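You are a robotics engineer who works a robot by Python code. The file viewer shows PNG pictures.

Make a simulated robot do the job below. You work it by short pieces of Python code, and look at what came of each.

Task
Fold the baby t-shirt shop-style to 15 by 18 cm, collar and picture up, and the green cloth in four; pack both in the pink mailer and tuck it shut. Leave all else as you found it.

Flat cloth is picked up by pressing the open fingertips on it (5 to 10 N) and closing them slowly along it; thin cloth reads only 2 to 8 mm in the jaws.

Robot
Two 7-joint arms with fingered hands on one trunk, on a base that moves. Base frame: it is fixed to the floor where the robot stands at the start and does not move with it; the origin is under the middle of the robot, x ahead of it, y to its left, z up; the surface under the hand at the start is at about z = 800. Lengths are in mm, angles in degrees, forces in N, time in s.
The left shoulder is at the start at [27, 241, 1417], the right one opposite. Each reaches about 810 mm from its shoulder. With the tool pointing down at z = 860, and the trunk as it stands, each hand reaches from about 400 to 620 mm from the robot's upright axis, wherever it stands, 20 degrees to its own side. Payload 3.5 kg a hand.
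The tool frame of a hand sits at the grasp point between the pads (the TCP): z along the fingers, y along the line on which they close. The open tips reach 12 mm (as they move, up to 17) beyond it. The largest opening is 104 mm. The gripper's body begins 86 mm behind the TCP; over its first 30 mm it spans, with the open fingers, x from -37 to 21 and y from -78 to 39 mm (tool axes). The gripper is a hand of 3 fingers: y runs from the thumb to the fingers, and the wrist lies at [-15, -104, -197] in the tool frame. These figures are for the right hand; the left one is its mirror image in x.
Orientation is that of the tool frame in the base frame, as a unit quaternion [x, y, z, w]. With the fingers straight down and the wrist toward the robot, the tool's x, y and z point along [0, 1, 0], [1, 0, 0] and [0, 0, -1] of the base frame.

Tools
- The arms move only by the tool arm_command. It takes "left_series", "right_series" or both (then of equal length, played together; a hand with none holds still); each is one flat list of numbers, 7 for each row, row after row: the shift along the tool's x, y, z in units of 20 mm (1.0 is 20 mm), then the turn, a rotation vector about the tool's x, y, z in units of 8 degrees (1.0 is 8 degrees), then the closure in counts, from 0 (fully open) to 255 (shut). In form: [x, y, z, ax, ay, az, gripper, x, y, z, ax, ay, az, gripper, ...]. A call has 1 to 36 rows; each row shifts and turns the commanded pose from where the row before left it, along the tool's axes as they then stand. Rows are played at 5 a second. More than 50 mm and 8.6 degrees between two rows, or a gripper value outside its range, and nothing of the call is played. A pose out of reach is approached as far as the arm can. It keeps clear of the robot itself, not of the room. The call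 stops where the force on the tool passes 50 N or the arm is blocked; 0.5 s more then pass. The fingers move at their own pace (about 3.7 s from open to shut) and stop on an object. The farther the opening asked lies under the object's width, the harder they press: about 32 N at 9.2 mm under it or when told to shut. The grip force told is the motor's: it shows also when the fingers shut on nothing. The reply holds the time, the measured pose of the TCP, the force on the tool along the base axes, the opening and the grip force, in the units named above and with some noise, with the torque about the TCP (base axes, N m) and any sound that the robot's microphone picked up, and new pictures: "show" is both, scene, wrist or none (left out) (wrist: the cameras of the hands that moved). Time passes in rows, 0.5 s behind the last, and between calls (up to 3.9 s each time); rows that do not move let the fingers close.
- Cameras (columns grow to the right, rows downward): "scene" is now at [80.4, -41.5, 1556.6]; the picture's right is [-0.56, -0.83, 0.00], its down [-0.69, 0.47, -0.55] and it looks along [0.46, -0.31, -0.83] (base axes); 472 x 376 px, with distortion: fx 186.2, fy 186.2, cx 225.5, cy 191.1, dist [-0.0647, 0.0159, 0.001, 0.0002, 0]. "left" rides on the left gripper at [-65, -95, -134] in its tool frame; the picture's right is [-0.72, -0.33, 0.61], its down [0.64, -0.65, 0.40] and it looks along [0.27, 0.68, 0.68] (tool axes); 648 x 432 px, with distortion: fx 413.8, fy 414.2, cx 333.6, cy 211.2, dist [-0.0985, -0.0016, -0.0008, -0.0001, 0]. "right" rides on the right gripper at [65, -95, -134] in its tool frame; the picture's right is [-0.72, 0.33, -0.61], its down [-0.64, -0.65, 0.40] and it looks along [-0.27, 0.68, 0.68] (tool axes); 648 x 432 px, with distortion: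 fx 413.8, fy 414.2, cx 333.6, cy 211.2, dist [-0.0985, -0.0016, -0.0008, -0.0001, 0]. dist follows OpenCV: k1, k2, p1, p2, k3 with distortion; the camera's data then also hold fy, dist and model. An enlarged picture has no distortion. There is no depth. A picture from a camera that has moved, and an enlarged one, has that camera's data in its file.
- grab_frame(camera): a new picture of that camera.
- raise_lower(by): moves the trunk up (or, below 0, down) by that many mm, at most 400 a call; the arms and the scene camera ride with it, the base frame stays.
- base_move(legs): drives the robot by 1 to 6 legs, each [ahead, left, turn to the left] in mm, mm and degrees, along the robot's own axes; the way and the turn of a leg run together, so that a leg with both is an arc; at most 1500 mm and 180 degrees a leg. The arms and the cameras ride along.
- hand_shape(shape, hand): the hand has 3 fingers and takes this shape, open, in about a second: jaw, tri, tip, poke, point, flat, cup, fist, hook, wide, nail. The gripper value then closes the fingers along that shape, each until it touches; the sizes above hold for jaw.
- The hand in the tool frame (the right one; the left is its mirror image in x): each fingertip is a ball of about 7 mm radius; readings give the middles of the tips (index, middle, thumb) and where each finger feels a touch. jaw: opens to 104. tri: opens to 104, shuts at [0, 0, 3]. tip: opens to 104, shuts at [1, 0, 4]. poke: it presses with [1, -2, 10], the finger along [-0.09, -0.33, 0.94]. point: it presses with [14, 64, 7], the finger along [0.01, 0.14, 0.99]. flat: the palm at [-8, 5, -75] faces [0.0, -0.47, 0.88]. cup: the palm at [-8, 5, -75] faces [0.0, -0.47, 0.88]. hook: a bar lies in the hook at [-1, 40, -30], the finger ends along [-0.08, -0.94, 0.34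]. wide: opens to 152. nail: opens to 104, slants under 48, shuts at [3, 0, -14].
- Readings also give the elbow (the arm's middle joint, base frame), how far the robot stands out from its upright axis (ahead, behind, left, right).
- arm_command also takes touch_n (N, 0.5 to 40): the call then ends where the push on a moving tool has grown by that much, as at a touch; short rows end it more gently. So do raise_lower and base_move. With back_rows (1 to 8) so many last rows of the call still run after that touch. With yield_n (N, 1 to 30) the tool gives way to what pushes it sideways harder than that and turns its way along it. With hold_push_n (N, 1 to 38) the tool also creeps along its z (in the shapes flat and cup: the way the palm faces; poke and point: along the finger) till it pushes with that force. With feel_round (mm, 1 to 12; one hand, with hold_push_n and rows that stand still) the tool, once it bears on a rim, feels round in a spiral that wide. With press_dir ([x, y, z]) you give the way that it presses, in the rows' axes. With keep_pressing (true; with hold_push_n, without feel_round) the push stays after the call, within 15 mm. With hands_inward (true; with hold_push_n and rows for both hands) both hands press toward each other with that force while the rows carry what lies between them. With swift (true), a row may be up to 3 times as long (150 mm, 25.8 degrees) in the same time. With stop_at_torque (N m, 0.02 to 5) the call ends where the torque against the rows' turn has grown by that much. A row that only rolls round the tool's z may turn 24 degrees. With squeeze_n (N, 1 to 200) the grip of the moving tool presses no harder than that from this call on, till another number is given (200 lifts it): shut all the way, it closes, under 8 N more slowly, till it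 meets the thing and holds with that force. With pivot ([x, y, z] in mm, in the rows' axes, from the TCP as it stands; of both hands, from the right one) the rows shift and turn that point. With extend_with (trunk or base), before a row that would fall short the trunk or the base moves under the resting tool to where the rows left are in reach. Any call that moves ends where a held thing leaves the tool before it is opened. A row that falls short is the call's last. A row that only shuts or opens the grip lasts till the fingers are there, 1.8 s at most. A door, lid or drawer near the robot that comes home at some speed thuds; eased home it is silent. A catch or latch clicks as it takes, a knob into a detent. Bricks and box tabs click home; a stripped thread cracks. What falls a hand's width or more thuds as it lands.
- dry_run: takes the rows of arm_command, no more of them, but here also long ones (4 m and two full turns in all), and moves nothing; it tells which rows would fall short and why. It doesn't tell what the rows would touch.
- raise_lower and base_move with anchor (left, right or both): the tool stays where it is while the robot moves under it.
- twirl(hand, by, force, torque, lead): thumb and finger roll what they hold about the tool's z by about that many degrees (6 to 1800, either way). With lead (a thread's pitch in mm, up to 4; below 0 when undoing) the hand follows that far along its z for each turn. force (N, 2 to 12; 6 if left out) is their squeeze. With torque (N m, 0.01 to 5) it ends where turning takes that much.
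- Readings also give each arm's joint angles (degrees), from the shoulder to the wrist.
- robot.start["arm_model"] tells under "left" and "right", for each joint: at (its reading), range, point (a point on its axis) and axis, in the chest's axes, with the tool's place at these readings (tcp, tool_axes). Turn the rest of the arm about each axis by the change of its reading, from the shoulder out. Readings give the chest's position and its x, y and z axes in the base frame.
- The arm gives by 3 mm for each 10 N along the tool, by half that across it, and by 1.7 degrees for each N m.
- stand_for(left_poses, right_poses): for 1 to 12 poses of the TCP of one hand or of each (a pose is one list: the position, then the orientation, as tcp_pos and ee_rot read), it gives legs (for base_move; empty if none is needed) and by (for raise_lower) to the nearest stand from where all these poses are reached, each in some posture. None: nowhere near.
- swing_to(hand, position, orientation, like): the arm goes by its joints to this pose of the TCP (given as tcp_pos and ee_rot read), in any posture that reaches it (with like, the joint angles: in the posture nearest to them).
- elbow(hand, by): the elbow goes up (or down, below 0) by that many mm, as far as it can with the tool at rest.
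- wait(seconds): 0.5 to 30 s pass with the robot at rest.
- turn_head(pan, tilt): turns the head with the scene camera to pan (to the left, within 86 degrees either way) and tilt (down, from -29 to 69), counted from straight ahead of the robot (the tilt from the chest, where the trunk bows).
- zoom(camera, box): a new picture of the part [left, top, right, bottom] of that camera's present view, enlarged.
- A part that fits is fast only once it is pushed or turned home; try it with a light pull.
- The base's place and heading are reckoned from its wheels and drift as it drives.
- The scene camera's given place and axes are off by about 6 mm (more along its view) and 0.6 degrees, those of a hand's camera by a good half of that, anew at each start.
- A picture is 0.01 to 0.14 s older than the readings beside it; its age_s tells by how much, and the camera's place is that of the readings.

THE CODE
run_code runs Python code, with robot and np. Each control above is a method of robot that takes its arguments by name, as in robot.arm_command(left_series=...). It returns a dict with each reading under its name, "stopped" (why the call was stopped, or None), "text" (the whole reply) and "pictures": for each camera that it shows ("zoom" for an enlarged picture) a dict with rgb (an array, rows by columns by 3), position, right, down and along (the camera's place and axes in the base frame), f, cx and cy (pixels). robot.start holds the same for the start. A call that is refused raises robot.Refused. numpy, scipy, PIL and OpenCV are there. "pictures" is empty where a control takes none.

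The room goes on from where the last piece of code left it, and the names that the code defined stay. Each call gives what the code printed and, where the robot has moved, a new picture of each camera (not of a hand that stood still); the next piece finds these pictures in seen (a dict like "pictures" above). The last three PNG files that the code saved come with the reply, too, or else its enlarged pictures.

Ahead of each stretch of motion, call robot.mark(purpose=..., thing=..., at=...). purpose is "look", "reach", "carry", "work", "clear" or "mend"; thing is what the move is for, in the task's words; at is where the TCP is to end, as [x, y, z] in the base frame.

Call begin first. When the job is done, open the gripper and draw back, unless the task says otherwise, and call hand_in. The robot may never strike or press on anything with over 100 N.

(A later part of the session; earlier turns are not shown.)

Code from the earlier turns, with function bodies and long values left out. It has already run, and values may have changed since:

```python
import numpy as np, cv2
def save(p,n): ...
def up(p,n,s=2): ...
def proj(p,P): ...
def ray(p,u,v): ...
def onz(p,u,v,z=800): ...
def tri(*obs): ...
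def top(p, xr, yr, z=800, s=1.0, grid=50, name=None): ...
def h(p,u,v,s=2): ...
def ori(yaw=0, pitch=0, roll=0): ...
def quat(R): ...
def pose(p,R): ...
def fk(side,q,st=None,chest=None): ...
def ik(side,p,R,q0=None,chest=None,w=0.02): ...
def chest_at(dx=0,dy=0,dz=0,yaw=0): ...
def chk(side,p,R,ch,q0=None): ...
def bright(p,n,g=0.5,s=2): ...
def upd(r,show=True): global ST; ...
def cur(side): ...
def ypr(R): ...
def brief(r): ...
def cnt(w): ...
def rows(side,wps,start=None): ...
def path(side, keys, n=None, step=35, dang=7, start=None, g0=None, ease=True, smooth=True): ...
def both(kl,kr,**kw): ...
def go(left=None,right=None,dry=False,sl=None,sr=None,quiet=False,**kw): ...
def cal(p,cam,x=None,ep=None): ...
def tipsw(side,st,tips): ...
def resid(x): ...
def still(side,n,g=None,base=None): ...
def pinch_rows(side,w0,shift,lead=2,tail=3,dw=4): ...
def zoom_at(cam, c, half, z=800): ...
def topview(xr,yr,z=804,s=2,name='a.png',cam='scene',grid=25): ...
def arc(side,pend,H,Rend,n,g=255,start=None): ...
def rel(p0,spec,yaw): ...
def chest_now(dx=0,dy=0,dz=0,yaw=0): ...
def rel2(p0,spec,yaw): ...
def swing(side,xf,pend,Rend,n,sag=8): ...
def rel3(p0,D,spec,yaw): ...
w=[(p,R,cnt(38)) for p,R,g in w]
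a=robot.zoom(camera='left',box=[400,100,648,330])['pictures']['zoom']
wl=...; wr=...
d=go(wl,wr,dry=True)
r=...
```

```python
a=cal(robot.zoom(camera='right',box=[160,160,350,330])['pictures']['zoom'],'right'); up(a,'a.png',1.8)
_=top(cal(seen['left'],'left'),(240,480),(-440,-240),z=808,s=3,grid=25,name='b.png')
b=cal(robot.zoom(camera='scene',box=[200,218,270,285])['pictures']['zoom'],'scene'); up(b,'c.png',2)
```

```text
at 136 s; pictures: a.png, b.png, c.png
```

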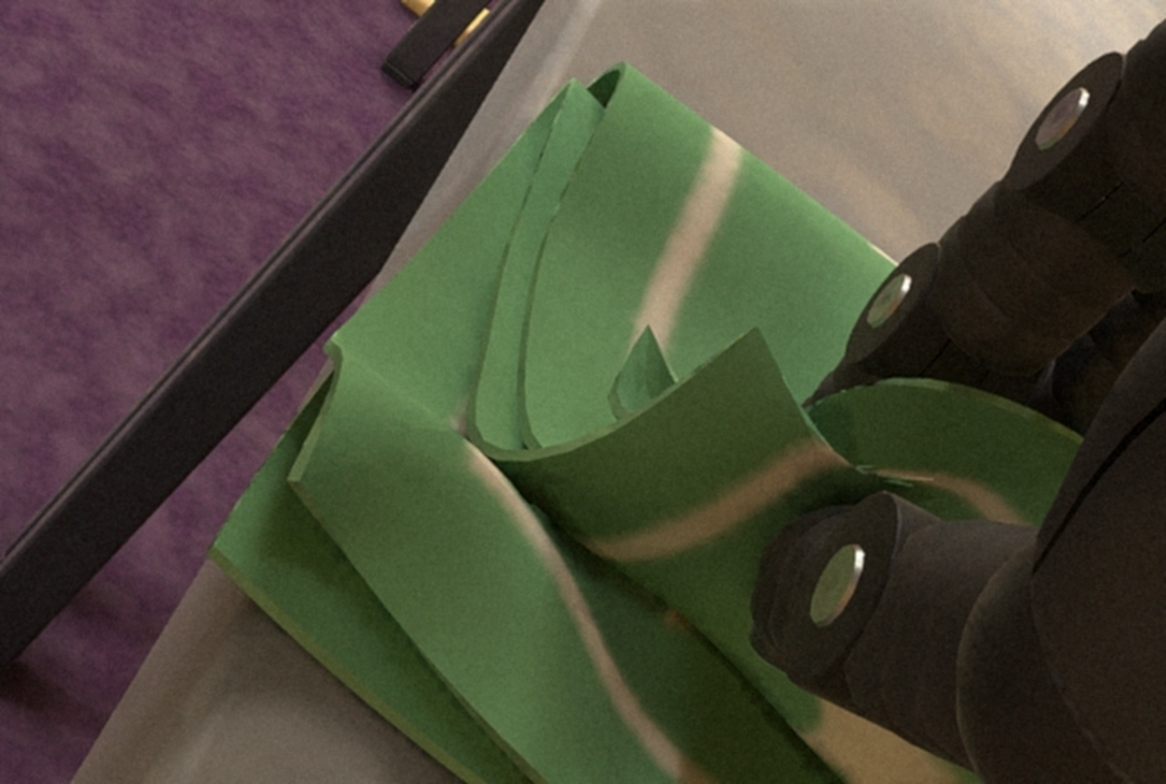

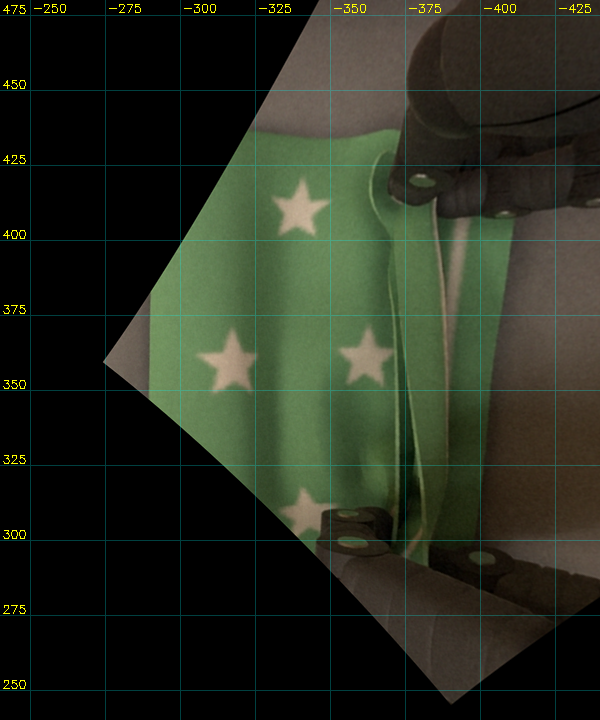

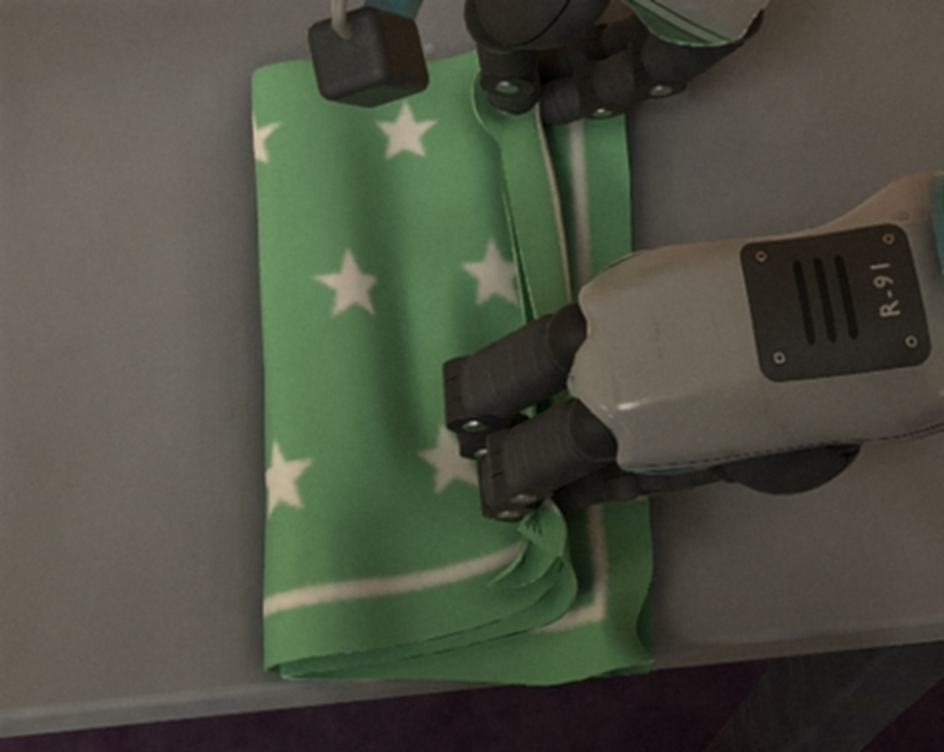

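```python
V=np.array([0.09,0.996,0]);U=np.array([0.996,-0.09,0])
wl=rel2([415.4,-381.4,821.8],[(-4,0,0,-18,255),(-8,-1,0,-18,255),(-8,-3,1,-15,cnt(14)),(-8,-7,2,-10,cnt(19)),(-8,-12,2,-5,cnt(24)),(-8,-20,2,0,cnt(24)),(-8,-30,3,3,cnt(24)),(-8,-42,3,4,cnt(24)),(-8,-54,6,4,cnt(24)),(-6,-60,20,4,cnt(24)),(0,-58,42,4,cnt(24))],-94)
wr=rel2([298.3,-369.2,822.2],[(-5,3,0,24,255),(-10,5,0,24,255),(-10,3,1,19,cnt(14)),(-10,-1,2,13,cnt(19)),(-10,-6,2,7,cnt(24)),(-10,-14,3,2,cnt(24)),(-10,-25,3,-2,cnt(24)),(-10,-38,3,-4,cnt(24)),(-10,-52,6,-4,cnt(24)),(-10,-62,20,-4,cnt(24)),(-10,-68,42,-4,cnt(24))],85)
d=go(wl,wr,dry=True)
robot.mark(purpose='clear',thing='green cloth',at=[410,-439,864])
if 'every row is in reach' in d['text']:
    r=go(wl,wr)
    pc=topview((230,520),(-480,-200),name='c.png',z=806,s=3)
```

```text
every row is in reach
left fingertips at the last pose, as now bent (base frame): [[407.0, -448.0, 860.0], [420.0, -447.0, 861.0], [411.0, -434.0, 861.0]]
right fingertips at the last pose, as now bent (base frame): [[279.0, -424.0, 859.0], [293.0, -429.0, 861.0], [282.0, -439.0, 864.0]]
t 139.1 stopped: None
  left [410.7, -439.5, 864.4] ypr [-94.1, 3.7, -0.3] F [0.9, -0.1, 0.1] w 25.5 gf 0.0 q [56, 4, -77, 77, 71, -53, -32] elb [314.0, -73.0, 1078.0]
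  right [282.2, -436.7, 864.1] ypr [85.0, -4.4, 0.2] F [-0.3, -0.1, 0.0] w 24.8 gf 0.0 q [38, 56, -73, 131, 56, -54, -17] elb [182.0, -782.0, 1108.0]
  > left joints allow a turn about the tool's z of: [50.0, -70.0]
  > right joints allow a turn about the tool's z of: [60.0, -100.0]
at 139 s; pictures: scene, right, left, c.png
```

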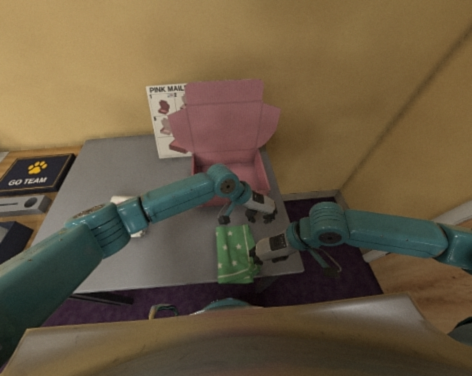

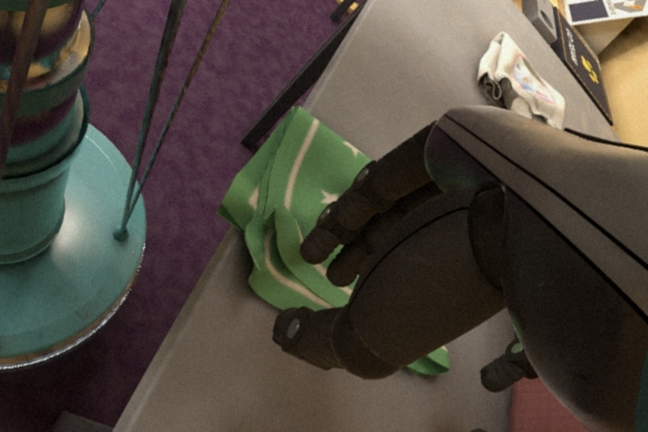

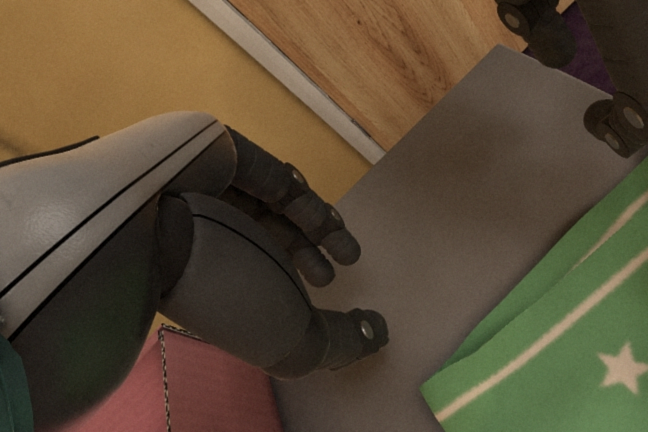

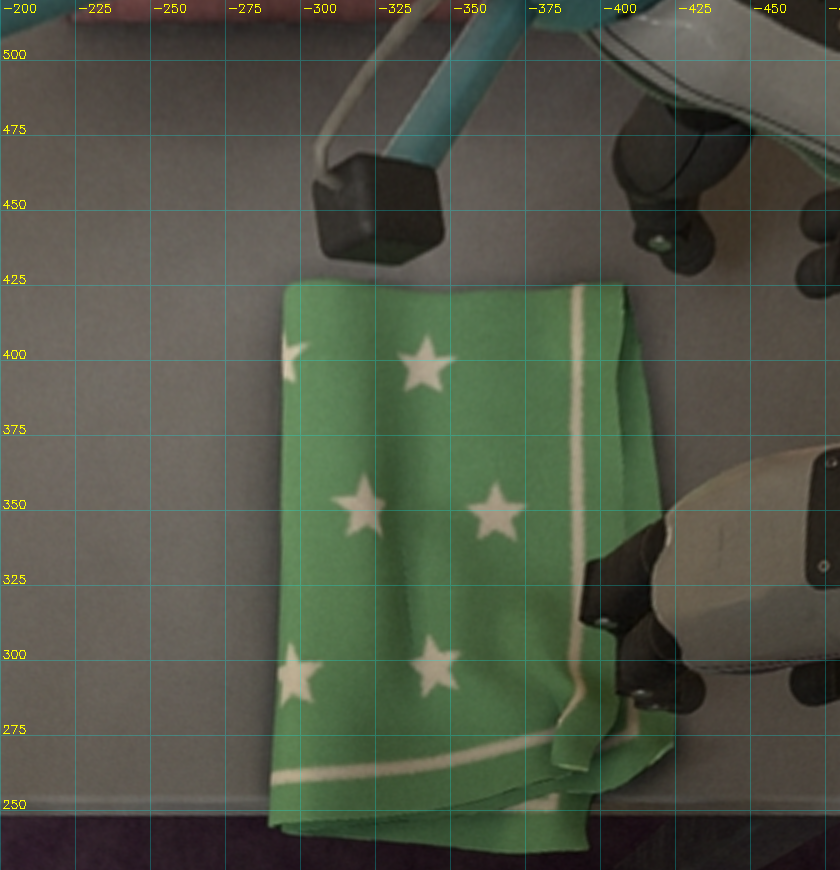

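```python
a=cal(robot.zoom(camera='right',box=[190,90,470,390])['pictures']['zoom'],'right'); up(a,'a.png',2)
b=cal(robot.zoom(camera='scene',box=[205,220,275,288])['pictures']['zoom'],'scene'); up(b,'b.png',2)
c=cal(robot.zoom(camera='left',box=[400,150,648,432])['pictures']['zoom'],'left'); up(c,'c.png',1.5)
```

```text
at 139 s; pictures: a.png, b.png, c.png
```

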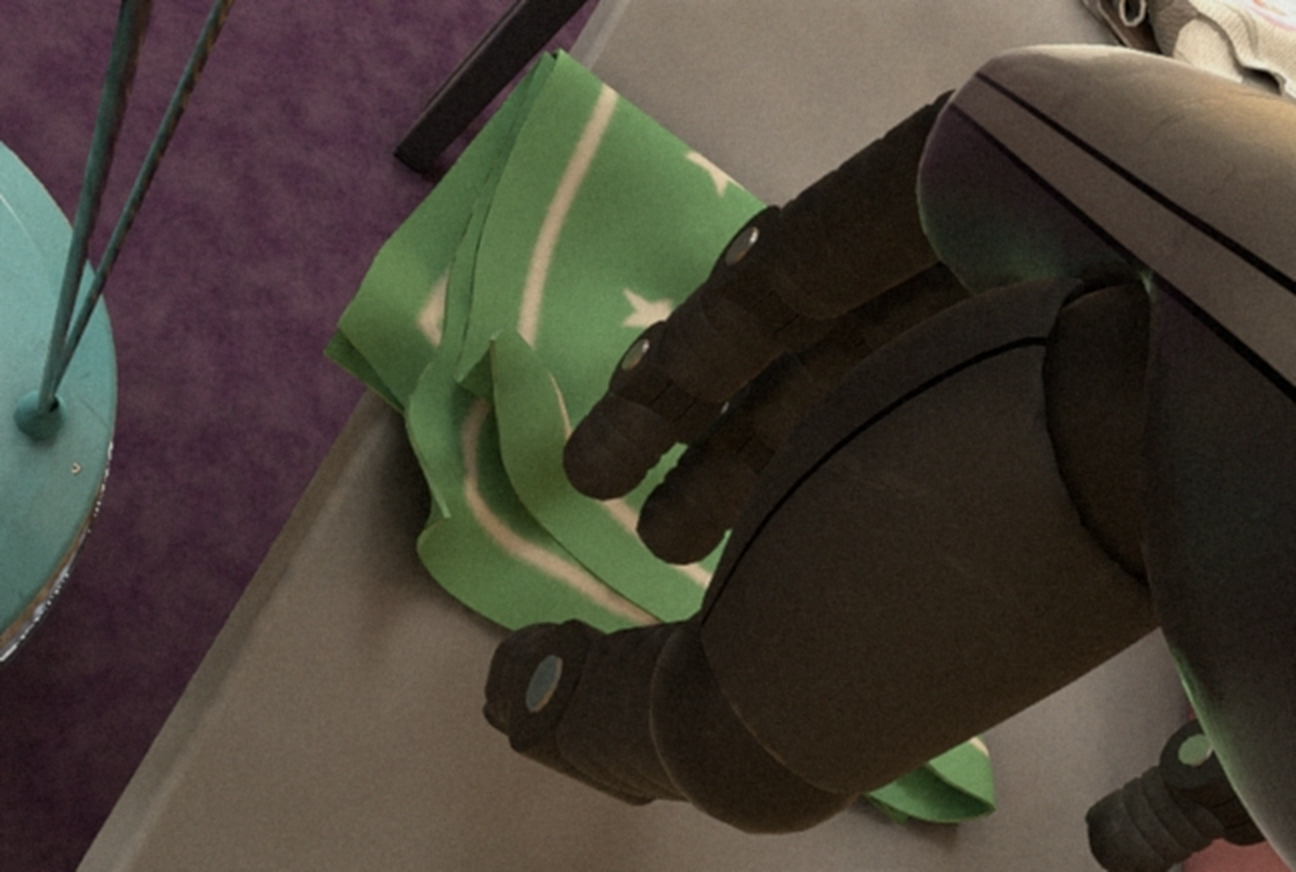

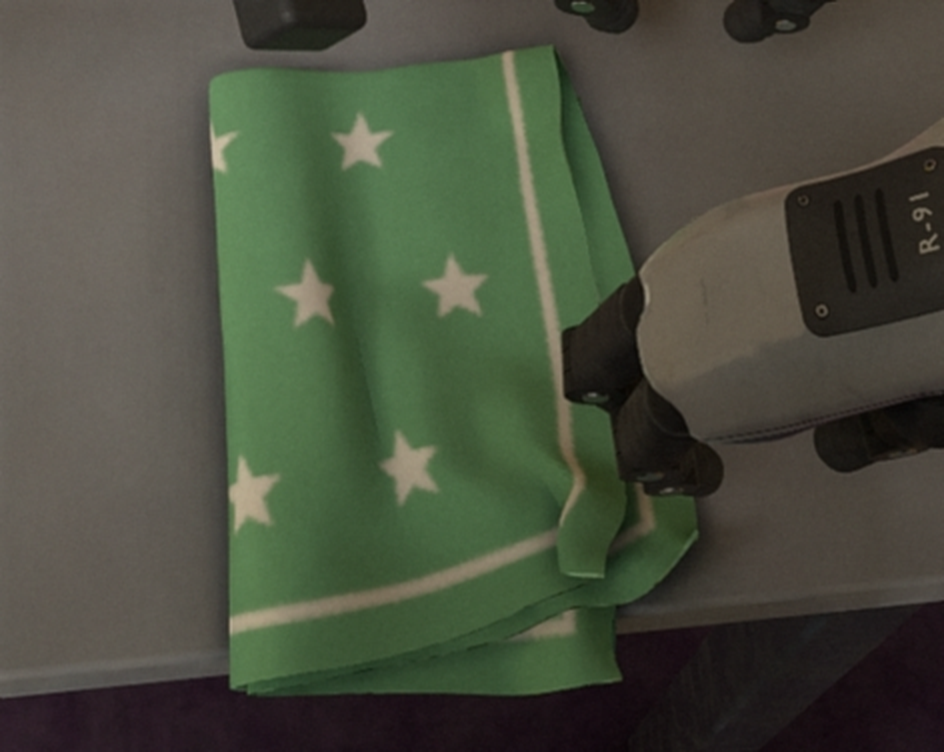

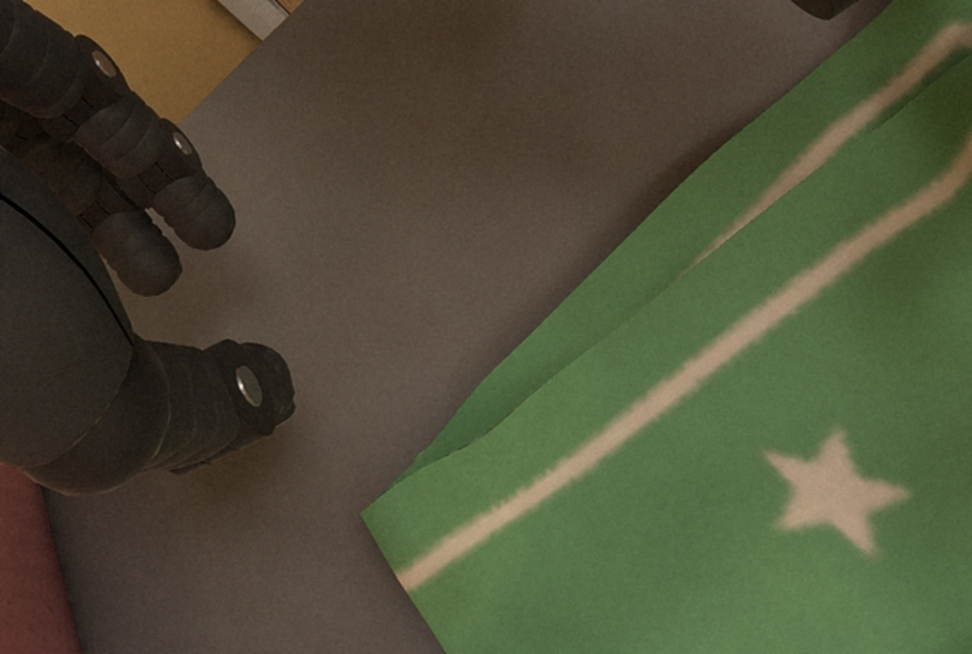

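```python
robot.mark(purpose='reach',thing='green cloth, folded far edge',at=[408,-344,814])
wl,wr=both([([418,-385,868],ori(-50,2),cnt(38)),([409,-345,845],ori(-6,0),cnt(40)),([408,-344,819],ori(-3,-2),cnt(40))],[([310,-500,900],ori(62,0),cnt(24)),([370,-580,930],ori(35,10),cnt(24))],step=30,dang=8)
d=go(wl,wr,dry=True)
if 'every row is in reach' in d['text']:
    r=go(wl,wr)
    _=top(cal(robot.grab_frame(camera='left')['pictures']['left'],'left'),(300,480),(-440,-260),z=805,s=4,grid=25,name='a.png')
```

```text
every row is in reach
left fingertips at the last pose, as now bent (base frame): [[427.0, -351.0, 813.0], [427.0, -334.0, 813.0], [388.0, -343.0, 816.0]]
right fingertips at the last pose, as now bent (base frame): [[383.0, -563.0, 929.0], [393.0, -577.0, 929.0], [355.0, -591.0, 924.0]]
t 142.4 stopped: None
  left [408.2, -343.9, 817.6] ypr [-2.7, -2.2, -0.1] F [-0.2, 0.2, 0.7] w 40.2 gf 0.0 q [29, 6, -67, 97, -8, -86, 66] elb [208.0, -65.0, 992.0]
  right [370.9, -579.5, 929.8] ypr [35.4, 10.3, -0.2] F [-0.1, -0.6, 0.4] w 24.8 gf 0.1 q [23, 88, -56, 134, 27, -22, 42] elb [94.0, -848.0, 1237.0]
  > left joints allow a turn about the tool's z of: [170.0, -30.0]
  > right joints allow a turn about the tool's z of: [40.0, 0.0]
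at 142 s; pictures: scene, right, left, a.png
```

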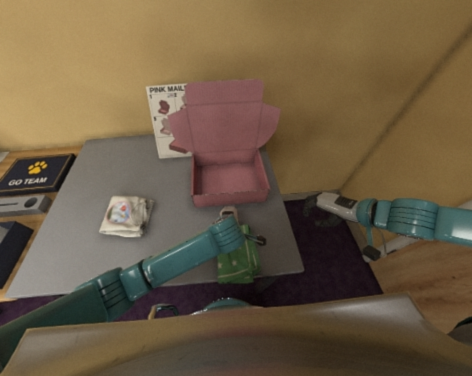

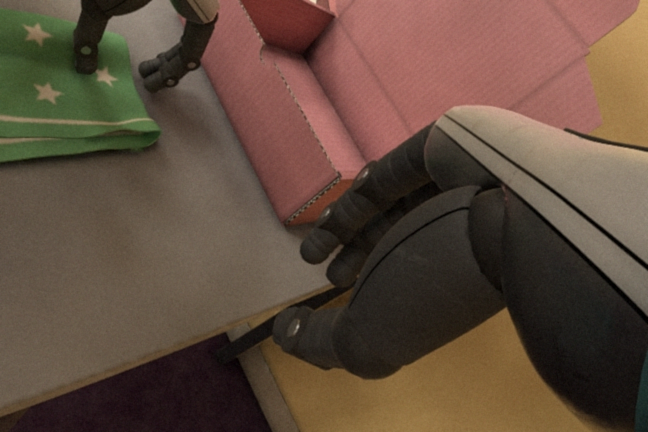

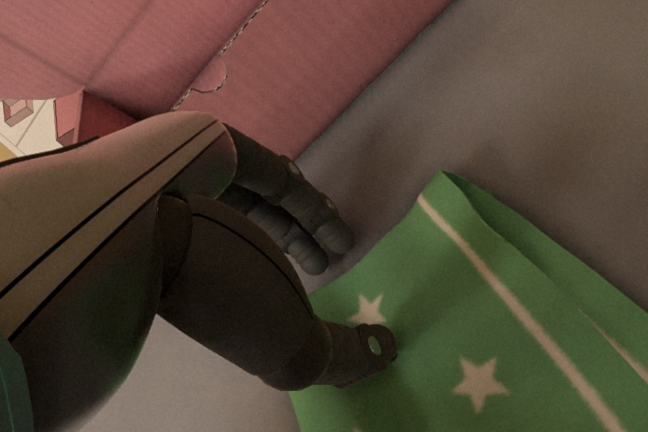

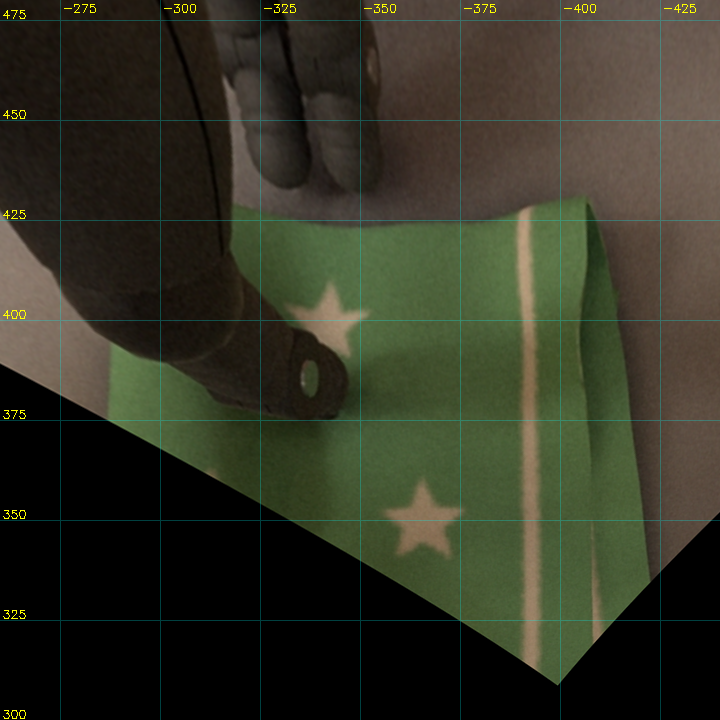

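```python
robot.mark(purpose='carry',thing='green cloth',at=[470,-320,1060])
r=go(left=pinch_rows('left',40,-14,lead=6,tail=4),hold_push_n=6,squeeze_n=22); print(r['left_fingertips'])
p,R=cur('left')
r=go(left=path('left',[(p+[0,2,30],R,255),(p+[2,6,80],ori(-8,4),255)],step=18)); print(r['left_fingertips'])
a=robot.zoom(camera='right',box=[0,0,260,200])['pictures']['zoom']; up(a,'a.png',1.5)
```

```text
t 146.3 stopped: None
  left [394.9, -343.6, 812.4] ypr [-2.8, -1.8, -0.4] F [1.6, 1.0, 7.0] w 8.1 gf 22.5 q [27, 6, -68, 98, -10, -86, 67] elb [198.0, -62.0, 988.0]
  right [370.6, -578.8, 929.9] ypr [35.5, 10.3, -0.2] F [-0.2, -0.6, 0.2] w 24.8 gf 0.1 q [23, 88, -57, 134, 27, -22, 42] elb [95.0, -848.0, 1236.0]
  > left joints allow a turn about the tool's z of: [180.0, -30.0]
[[-7.9, 9.5, 2.7], [10.8, 9.9, 3.4], [-2.8, -4.2, -0.1]]
t 148.0 stopped: None
  left [395.8, -336.9, 889.4] ypr [-8.2, 3.7, 0.0] F [0.0, -0.3, -0.5] w 2.9 gf 21.7 q [30, 9, -68, 114, -9, -95, 61] elb [214.0, -47.0, 996.0]
  right [370.8, -578.9, 929.9] ypr [35.5, 10.3, -0.2] F [-0.3, -0.5, 0.2] w 24.8 gf 0.1 q [23, 88, -56, 134, 27, -22, 42] elb [95.0, -848.0, 1236.0]
  > left joints allow a turn about the tool's z of: [250.0, -40.0]
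[[-7.2, 10.4, 4.3], [11.6, 4.6, 1.7], [-3.9, -4.3, 1.1]]
at 148 s; pictures: scene, left, a.png
```

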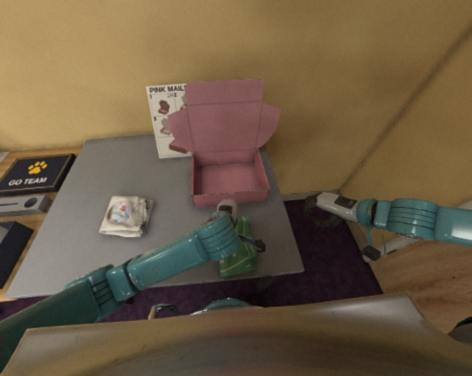

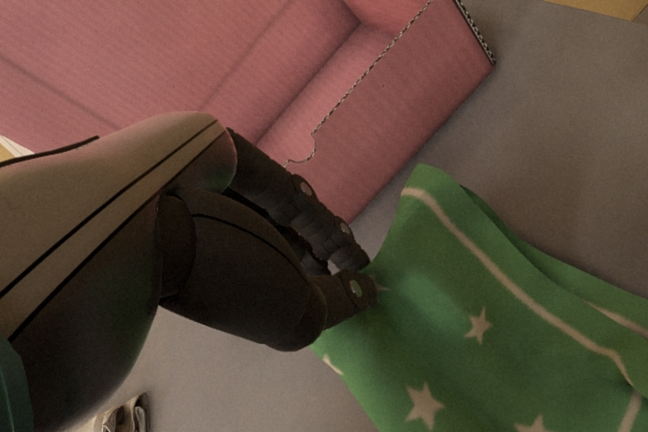

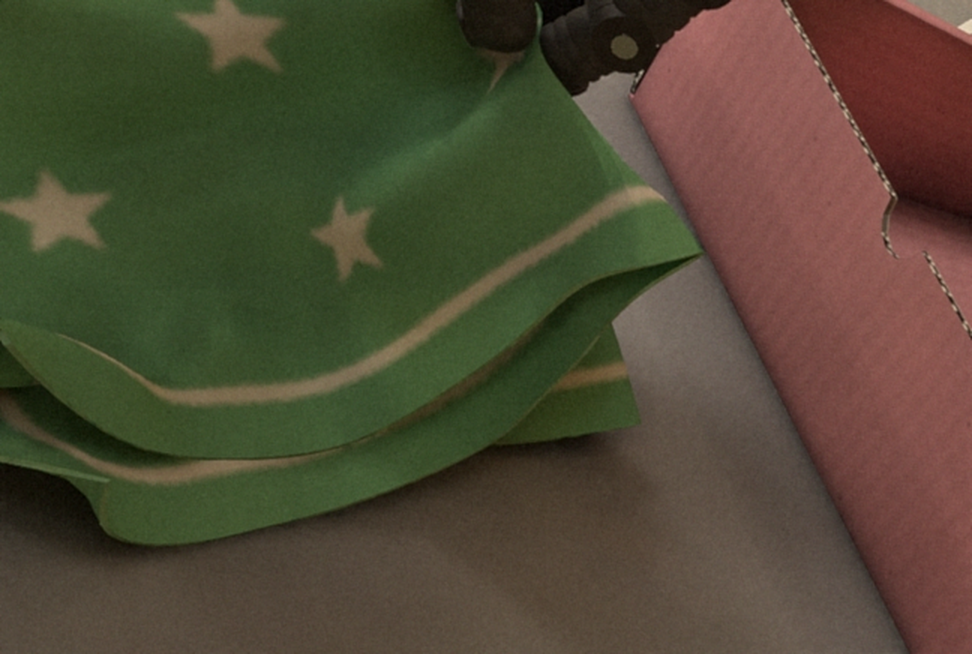

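```python
robot.mark(purpose='mend',thing='green cloth, lay back',at=[393,-343,819])
w=path('left',[([394,-346,850],ori(-11,10),255),([391,-346,820],ori(-11,18),255)],step=16)
p=np.array([391,-346,820.]); D=np.array([.98,-.19,0])
w+=rel3(p,D,[(1,1,15,cnt(14)),(5,2,11,cnt(19)),(10,2,6,cnt(24)),(18,3,3,cnt(24)),(29,4,2,cnt(24)),(40,6,2,cnt(24)),(47,18,2,cnt(24)),(48,42,2,cnt(24))],-11)
w+=path('left',[([440,-300,900],ori(-20,4),cnt(24)),([430,-150,920],ori(-40,4),cnt(30))],start=w[-1][:2],g0=cnt(24),step=40)
d=go(left=w,dry=True)
if 'every row is in reach' in d['text']:
    r=go(left=w)
    pc=topview((230,520),(-480,-200),name='c.png',z=806,s=3); up(pc,'a.png',2)
```

```text
every row is in reach
left fingertips at the last pose, as now bent (base frame): [[429.0, -165.0, 917.0], [439.0, -144.0, 920.0], [425.0, -152.0, 919.0]]
t 152.9 stopped: None
  left [429.5, -150.9, 921.2] ypr [-39.8, 4.2, 0.3] F [0.0, -0.6, -0.5] w 30.1 gf 0.1 q [36, 55, -56, 126, 39, -55, 26] elb [190.0, 167.0, 1110.0]
  right [370.7, -579.1, 929.7] ypr [35.5, 10.3, -0.2] F [-0.5, -0.3, 0.2] w 24.8 gf 0.2 q [23, 88, -57, 134, 26, -22, 42] elb [94.0, -848.0, 1237.0]
  > left joints allow a turn about the tool's z of: [210.0, -90.0]
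at 153 s; pictures: scene, left, c.png, a.png
```

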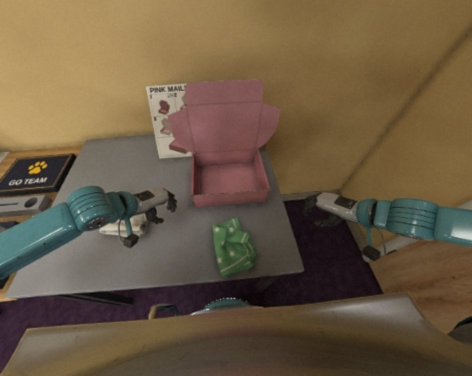

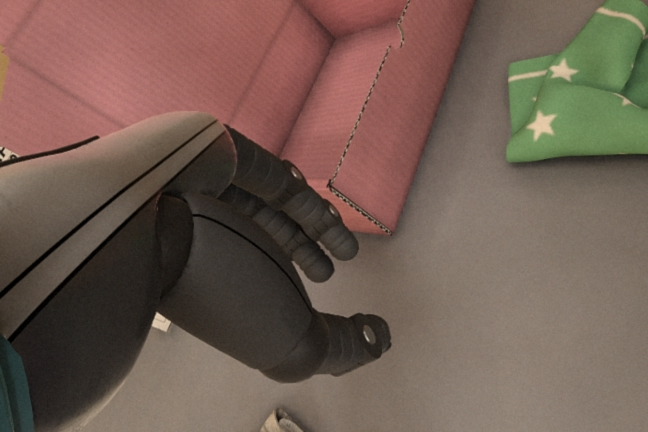

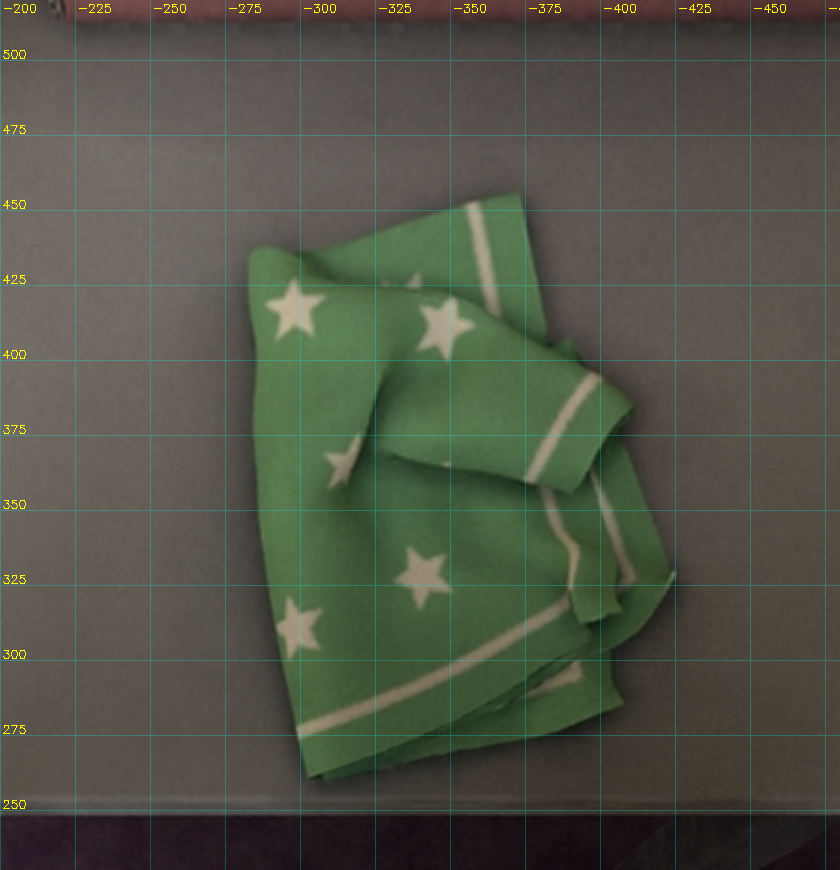

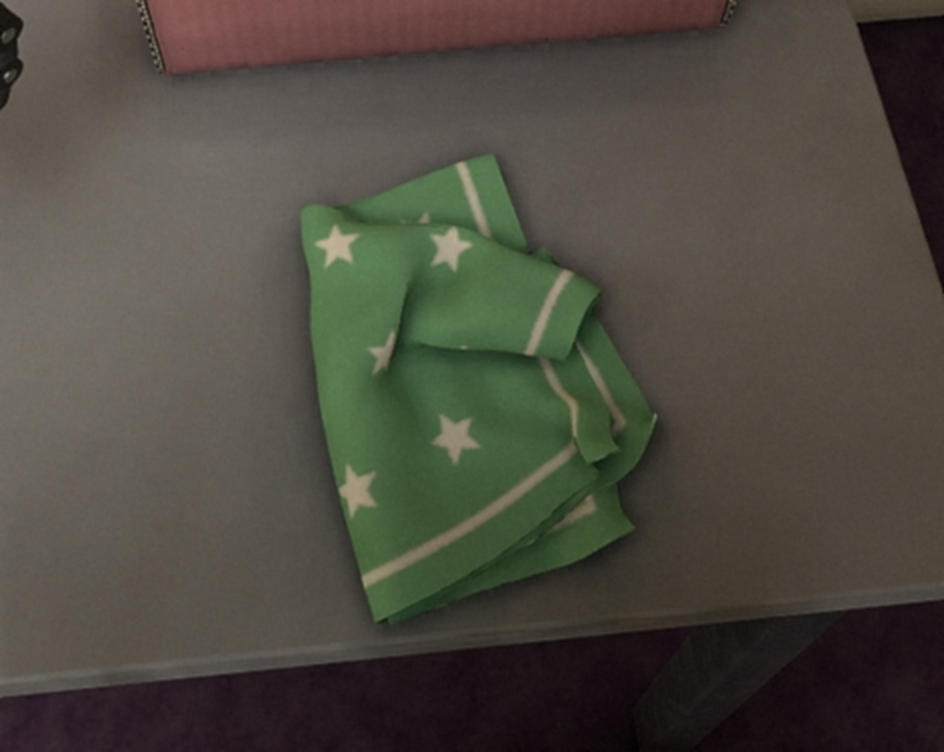

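```python
zr2=cal(robot.zoom(camera='right',box=[0,0,200,180])['pictures']['zoom'],'right'); up(zr2,'a.png',2)
zl_=cal(robot.zoom(camera='left',box=[480,0,648,180])['pictures']['zoom'],'left'); up(zl_,'b.png',1.5)
zs3=cal(robot.zoom(camera='scene',box=[205,215,270,280])['pictures']['zoom'],'scene'); up(zs3,'c.png',2.5)
```

```text
at 153 s; pictures: a.png, b.png, c.png
```

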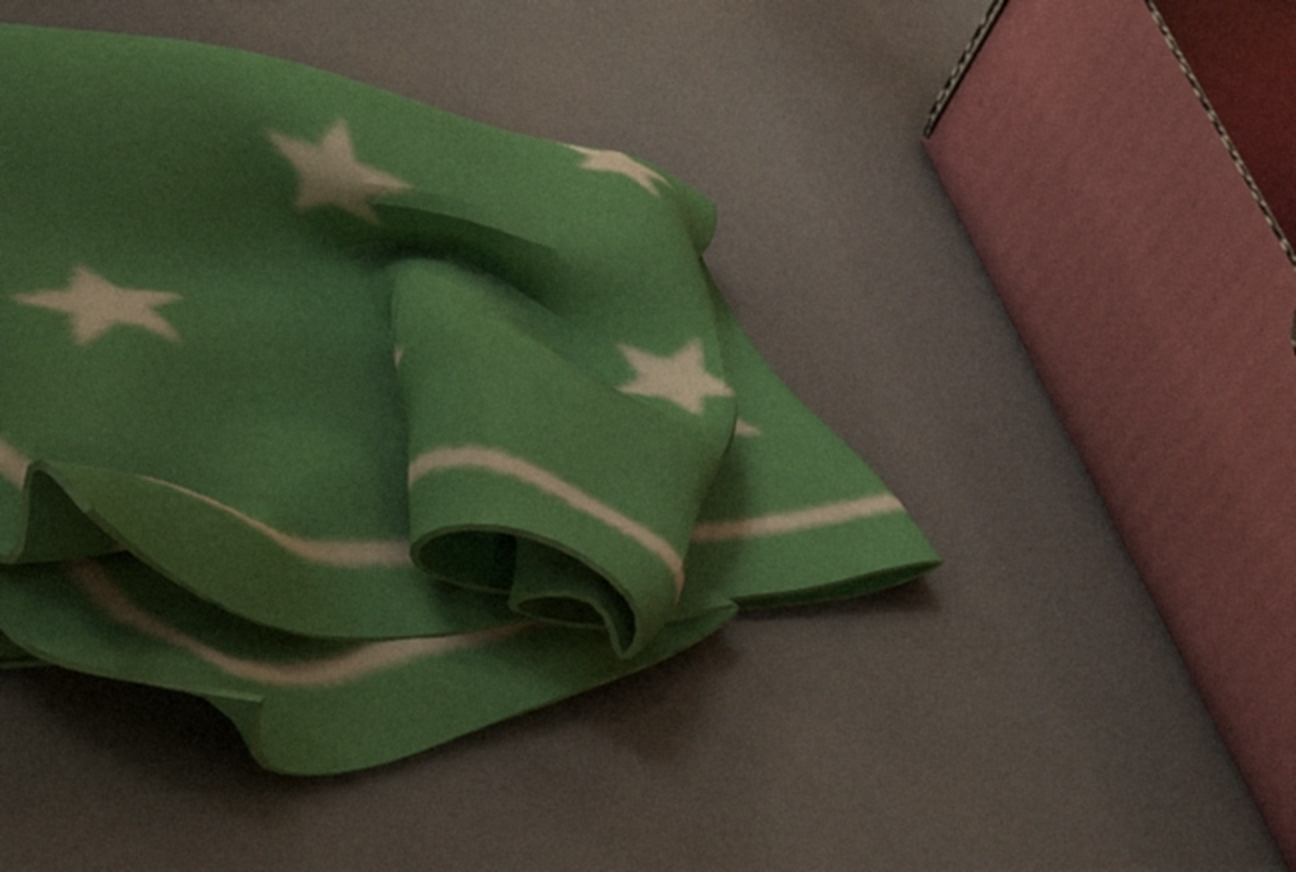

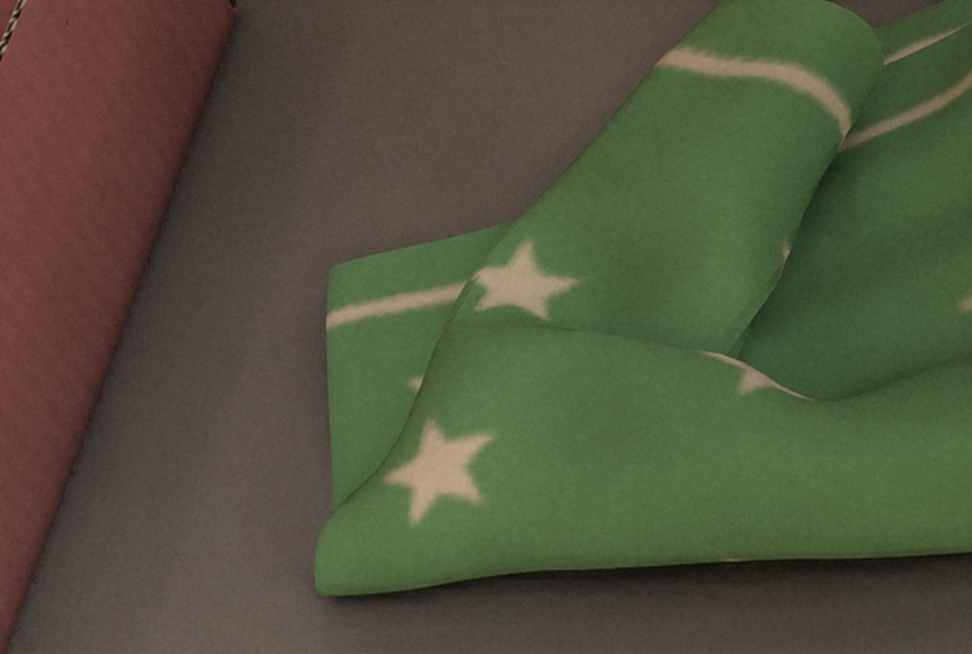

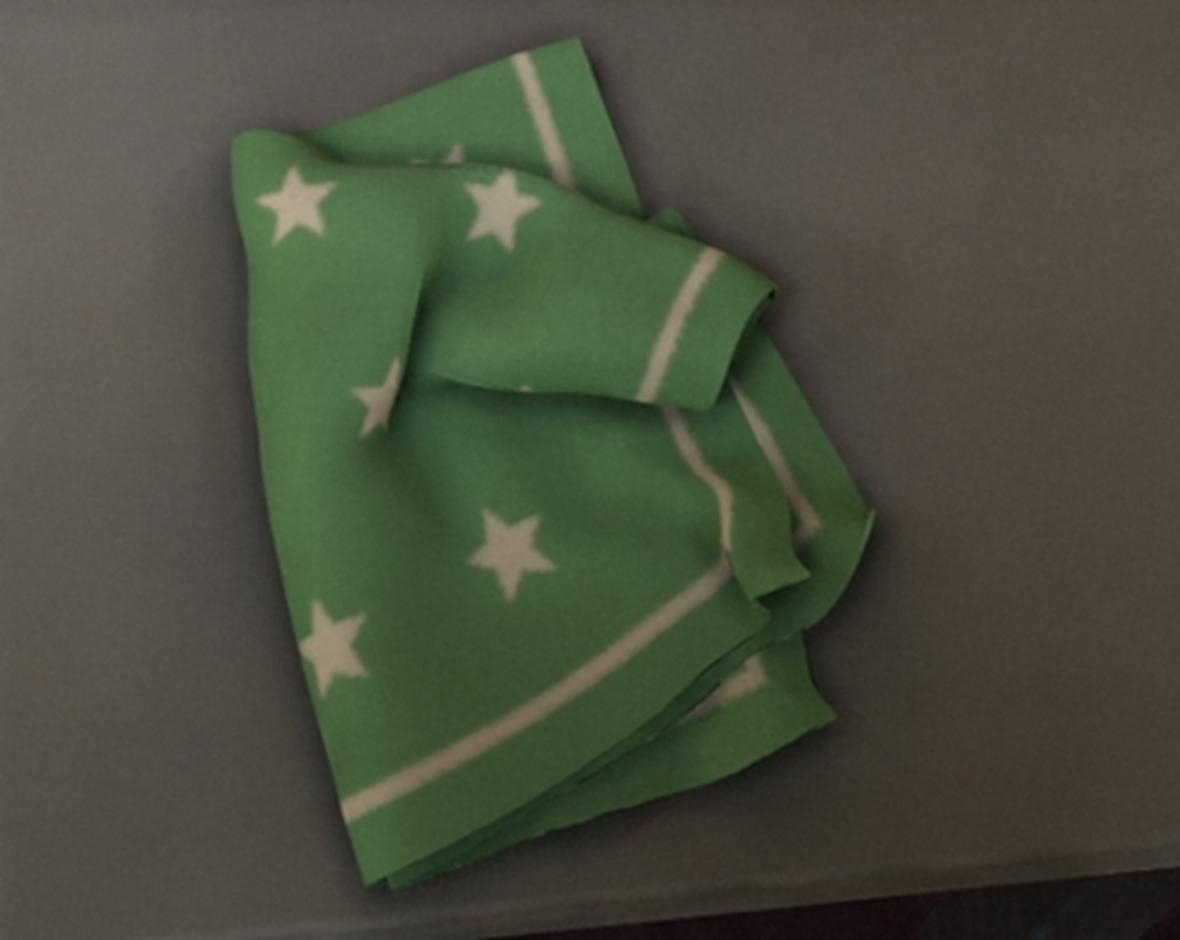

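```python
for n,o in dict(farc=[h(zs3,774,292,2.5),h(zr2,625,656)],roll=[h(zs3,712,408,2.5),h(zr2,412,552)],l2c=[h(zs3,873,512,2.5),h(zr2,262,700)],l1c=[h(zs3,808,576,2.5),h(zr2,88,510)],
  botfar=[h(zs3,577,38,2.5),h(zr2,940,563),h(zl_,330,268,1.5)],star69=[h(zs3,503,208,2.5),h(zr2,675,378),h(zl_,525,283,1.5)],star121=[h(zs3,297,205,2.5),h(zr2,620,167),h(zl_,440,470,1.5)],
  star6=[h(zs3,511,552,2.5),h(zr2,100,305)],lineend=[h(zs3,714,252,2.5),h(zr2,678,560),h(zl_,665,57,1.5)],l2pleat=[h(zs3,675,210,2.5),h(zr2,737,606)],l2line=[h(zs3,812,530,2.5),h(zr2,280,678)]).items(): print(n,tri(*o))
print('bottom near corner',onz(*h(zs3,836,715,2.5),z=803),'fold near end',onz(*h(zs3,368,886,2.5),z=805))
```

```text
farc (array([ 377.9, -409.2,  818.4]), array([0.1, 0.1]))
roll (array([ 352.7, -390.6,  817.1]), array([0.4, 0.4]))
l2c (array([ 325.2, -422.2,  820.1]), array([0.9, 0.9]))
l1c (array([ 309.1, -403.2,  832.7]), array([0.9, 0.9]))
botfar (array([ 453.7, -372.9,  810.4]), array([0.9, 0.4, 0.9]))
star69 (array([ 404.3, -347.7,  821.8]), array([0.5, 0.8, 0.4]))
star121 (array([ 408.4, -299. ,  826.4]), array([1. , 1.1, 0.1]))
star6 (array([ 326.9, -341.2,  809.5]), array([0.5, 0.5]))
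lineend (array([ 386.7, -395.6,  826.9]), array([0.8, 0.8, 0.1]))
l2pleat (array([ 404.7, -390.3,  811.1]), array([0.7, 0.7]))
l2line (array([ 329. , -410.2,  809.4]), array([4., 4.]))
bottom near corner [ 286.22866425 -408.716891    803.        ] fold near end [ 260.89384542 -303.37868822  805.        ]
at 153 s; pictures: none, as the robot has not moved
```

```python
robot.mark(purpose='mend',thing='green cloth, far corner of upper half',at=[378,-399,824])
RL=ori(-95,-24); PL=np.array([378,-399,824.])
w=path('left',[([400,-310,905],ori(-75,-12),cnt(34)),(PL+[-1,-8,42],RL,cnt(37)),(PL+[0,-4,14],RL,cnt(37)),(PL,RL,cnt(37))],step=28)
d=go(left=w,dry=True)
if 'every row is in reach' in d['text']:
    r=go(left=w)
    a=robot.zoom(camera='right',box=[0,0,200,180])['pictures']['zoom']; up(a,'a.png',1.5)
```

```text
every row is in reach
left fingertips at the last pose, as now bent (base frame): [[369.0, -417.0, 811.0], [386.0, -418.0, 811.0], [379.0, -376.0, 830.0]]
t 156.2 stopped: None
  left [377.0, -398.8, 823.8] ypr [-95.2, -24.0, -0.2] F [-1.0, -1.4, 0.7] w 36.8 gf 0.0 q [59, -4, -88, 73, 58, -72, -17] elb [318.0, -119.0, 1090.0]
  right [370.7, -579.0, 929.9] ypr [35.5, 10.3, -0.2] F [-0.5, -0.4, 0.2] w 24.8 gf 0.1 q [23, 88, -56, 134, 27, -22, 42] elb [94.0, -848.0, 1236.0]
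  > left joints allow a turn about the tool's z of: [40.0, -90.0]
at 156 s; pictures: scene, left, a.png
```

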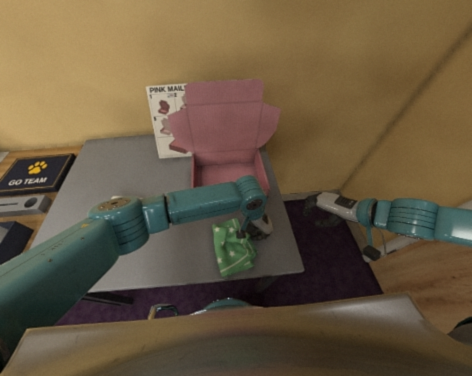

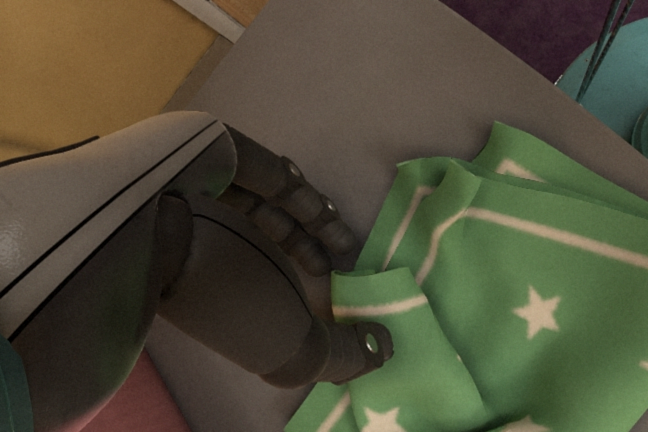

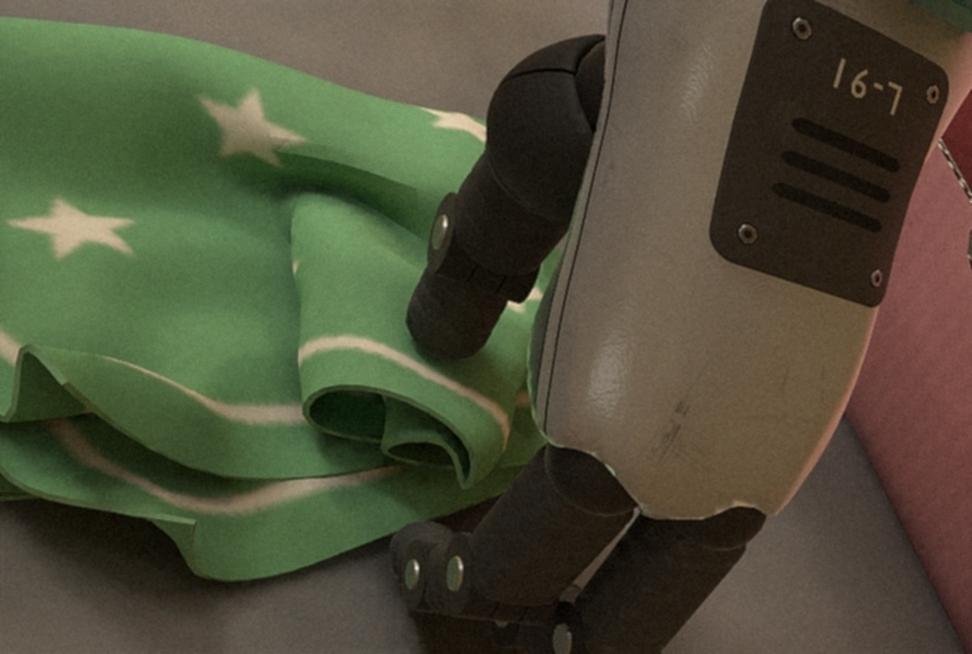

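```python
r=go(left=[(PL+[min(i,3)*1.0,min(i,5)*0.8,min(i,3)*0.7],RL,cnt(w) if w>0 else 255) for i,w in enumerate([33,28,23,18,14,0,0,0])],squeeze_n=22)
print(r['left_fingertips'])
w=path('left',[([388,-392,848],ori(-92,-20),255),([425,-378,858],ori(-82,-12),255)],step=14)
r=go(left=w); print(r['left_fingertips'])
a=robot.zoom(camera='right',box=[0,0,260,200])['pictures']['zoom']; up(a,'a.png',1.5)
pc=topview((230,520),(-480,-200),name='c.png',z=806,s=3)
```

```text
t 158.7 stopped: None
  left [380.9, -395.0, 826.6] ypr [-95.1, -23.9, -0.3] F [-1.0, -1.6, 0.2] w 7.3 gf 23.0 q [59, -4, -87, 74, 59, -72, -18] elb [319.0, -116.0, 1092.0]
  right [370.7, -579.0, 929.9] ypr [35.5, 10.3, -0.2] F [-0.4, -0.5, 0.3] w 24.8 gf 0.0 q [23, 88, -56, 134, 27, -22, 42] elb [95.0, -848.0, 1236.0]
  > left joints allow a turn about the tool's z of: [40.0, -90.0]
[[-6.3, 8.5, 3.4], [10.5, 8.4, 3.3], [-1.3, -5.4, 0.0]]
t 160.5 stopped: None
  left [425.2, -377.7, 857.7] ypr [-81.8, -12.0, 0.5] F [-0.8, -1.0, 0.0] w 3.6 gf 22.0 q [58, 7, -79, 83, 58, -66, -11] elb [322.0, -58.0, 1089.0]
  right [370.7, -579.0, 929.9] ypr [35.5, 10.3, -0.2] F [-0.4, -0.6, 0.4] w 24.8 gf 0.1 q [23, 88, -56, 134, 27, -22, 42] elb [94.0, -848.0, 1236.0]
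  > left joints allow a turn about the tool's z of: [60.0, -100.0]
[[-0.4, 8.4, 3.2], [11.1, 6.0, 2.4], [0.2, -6.1, 1.4]]
at 160 s; pictures: scene, left, a.png, c.png
```

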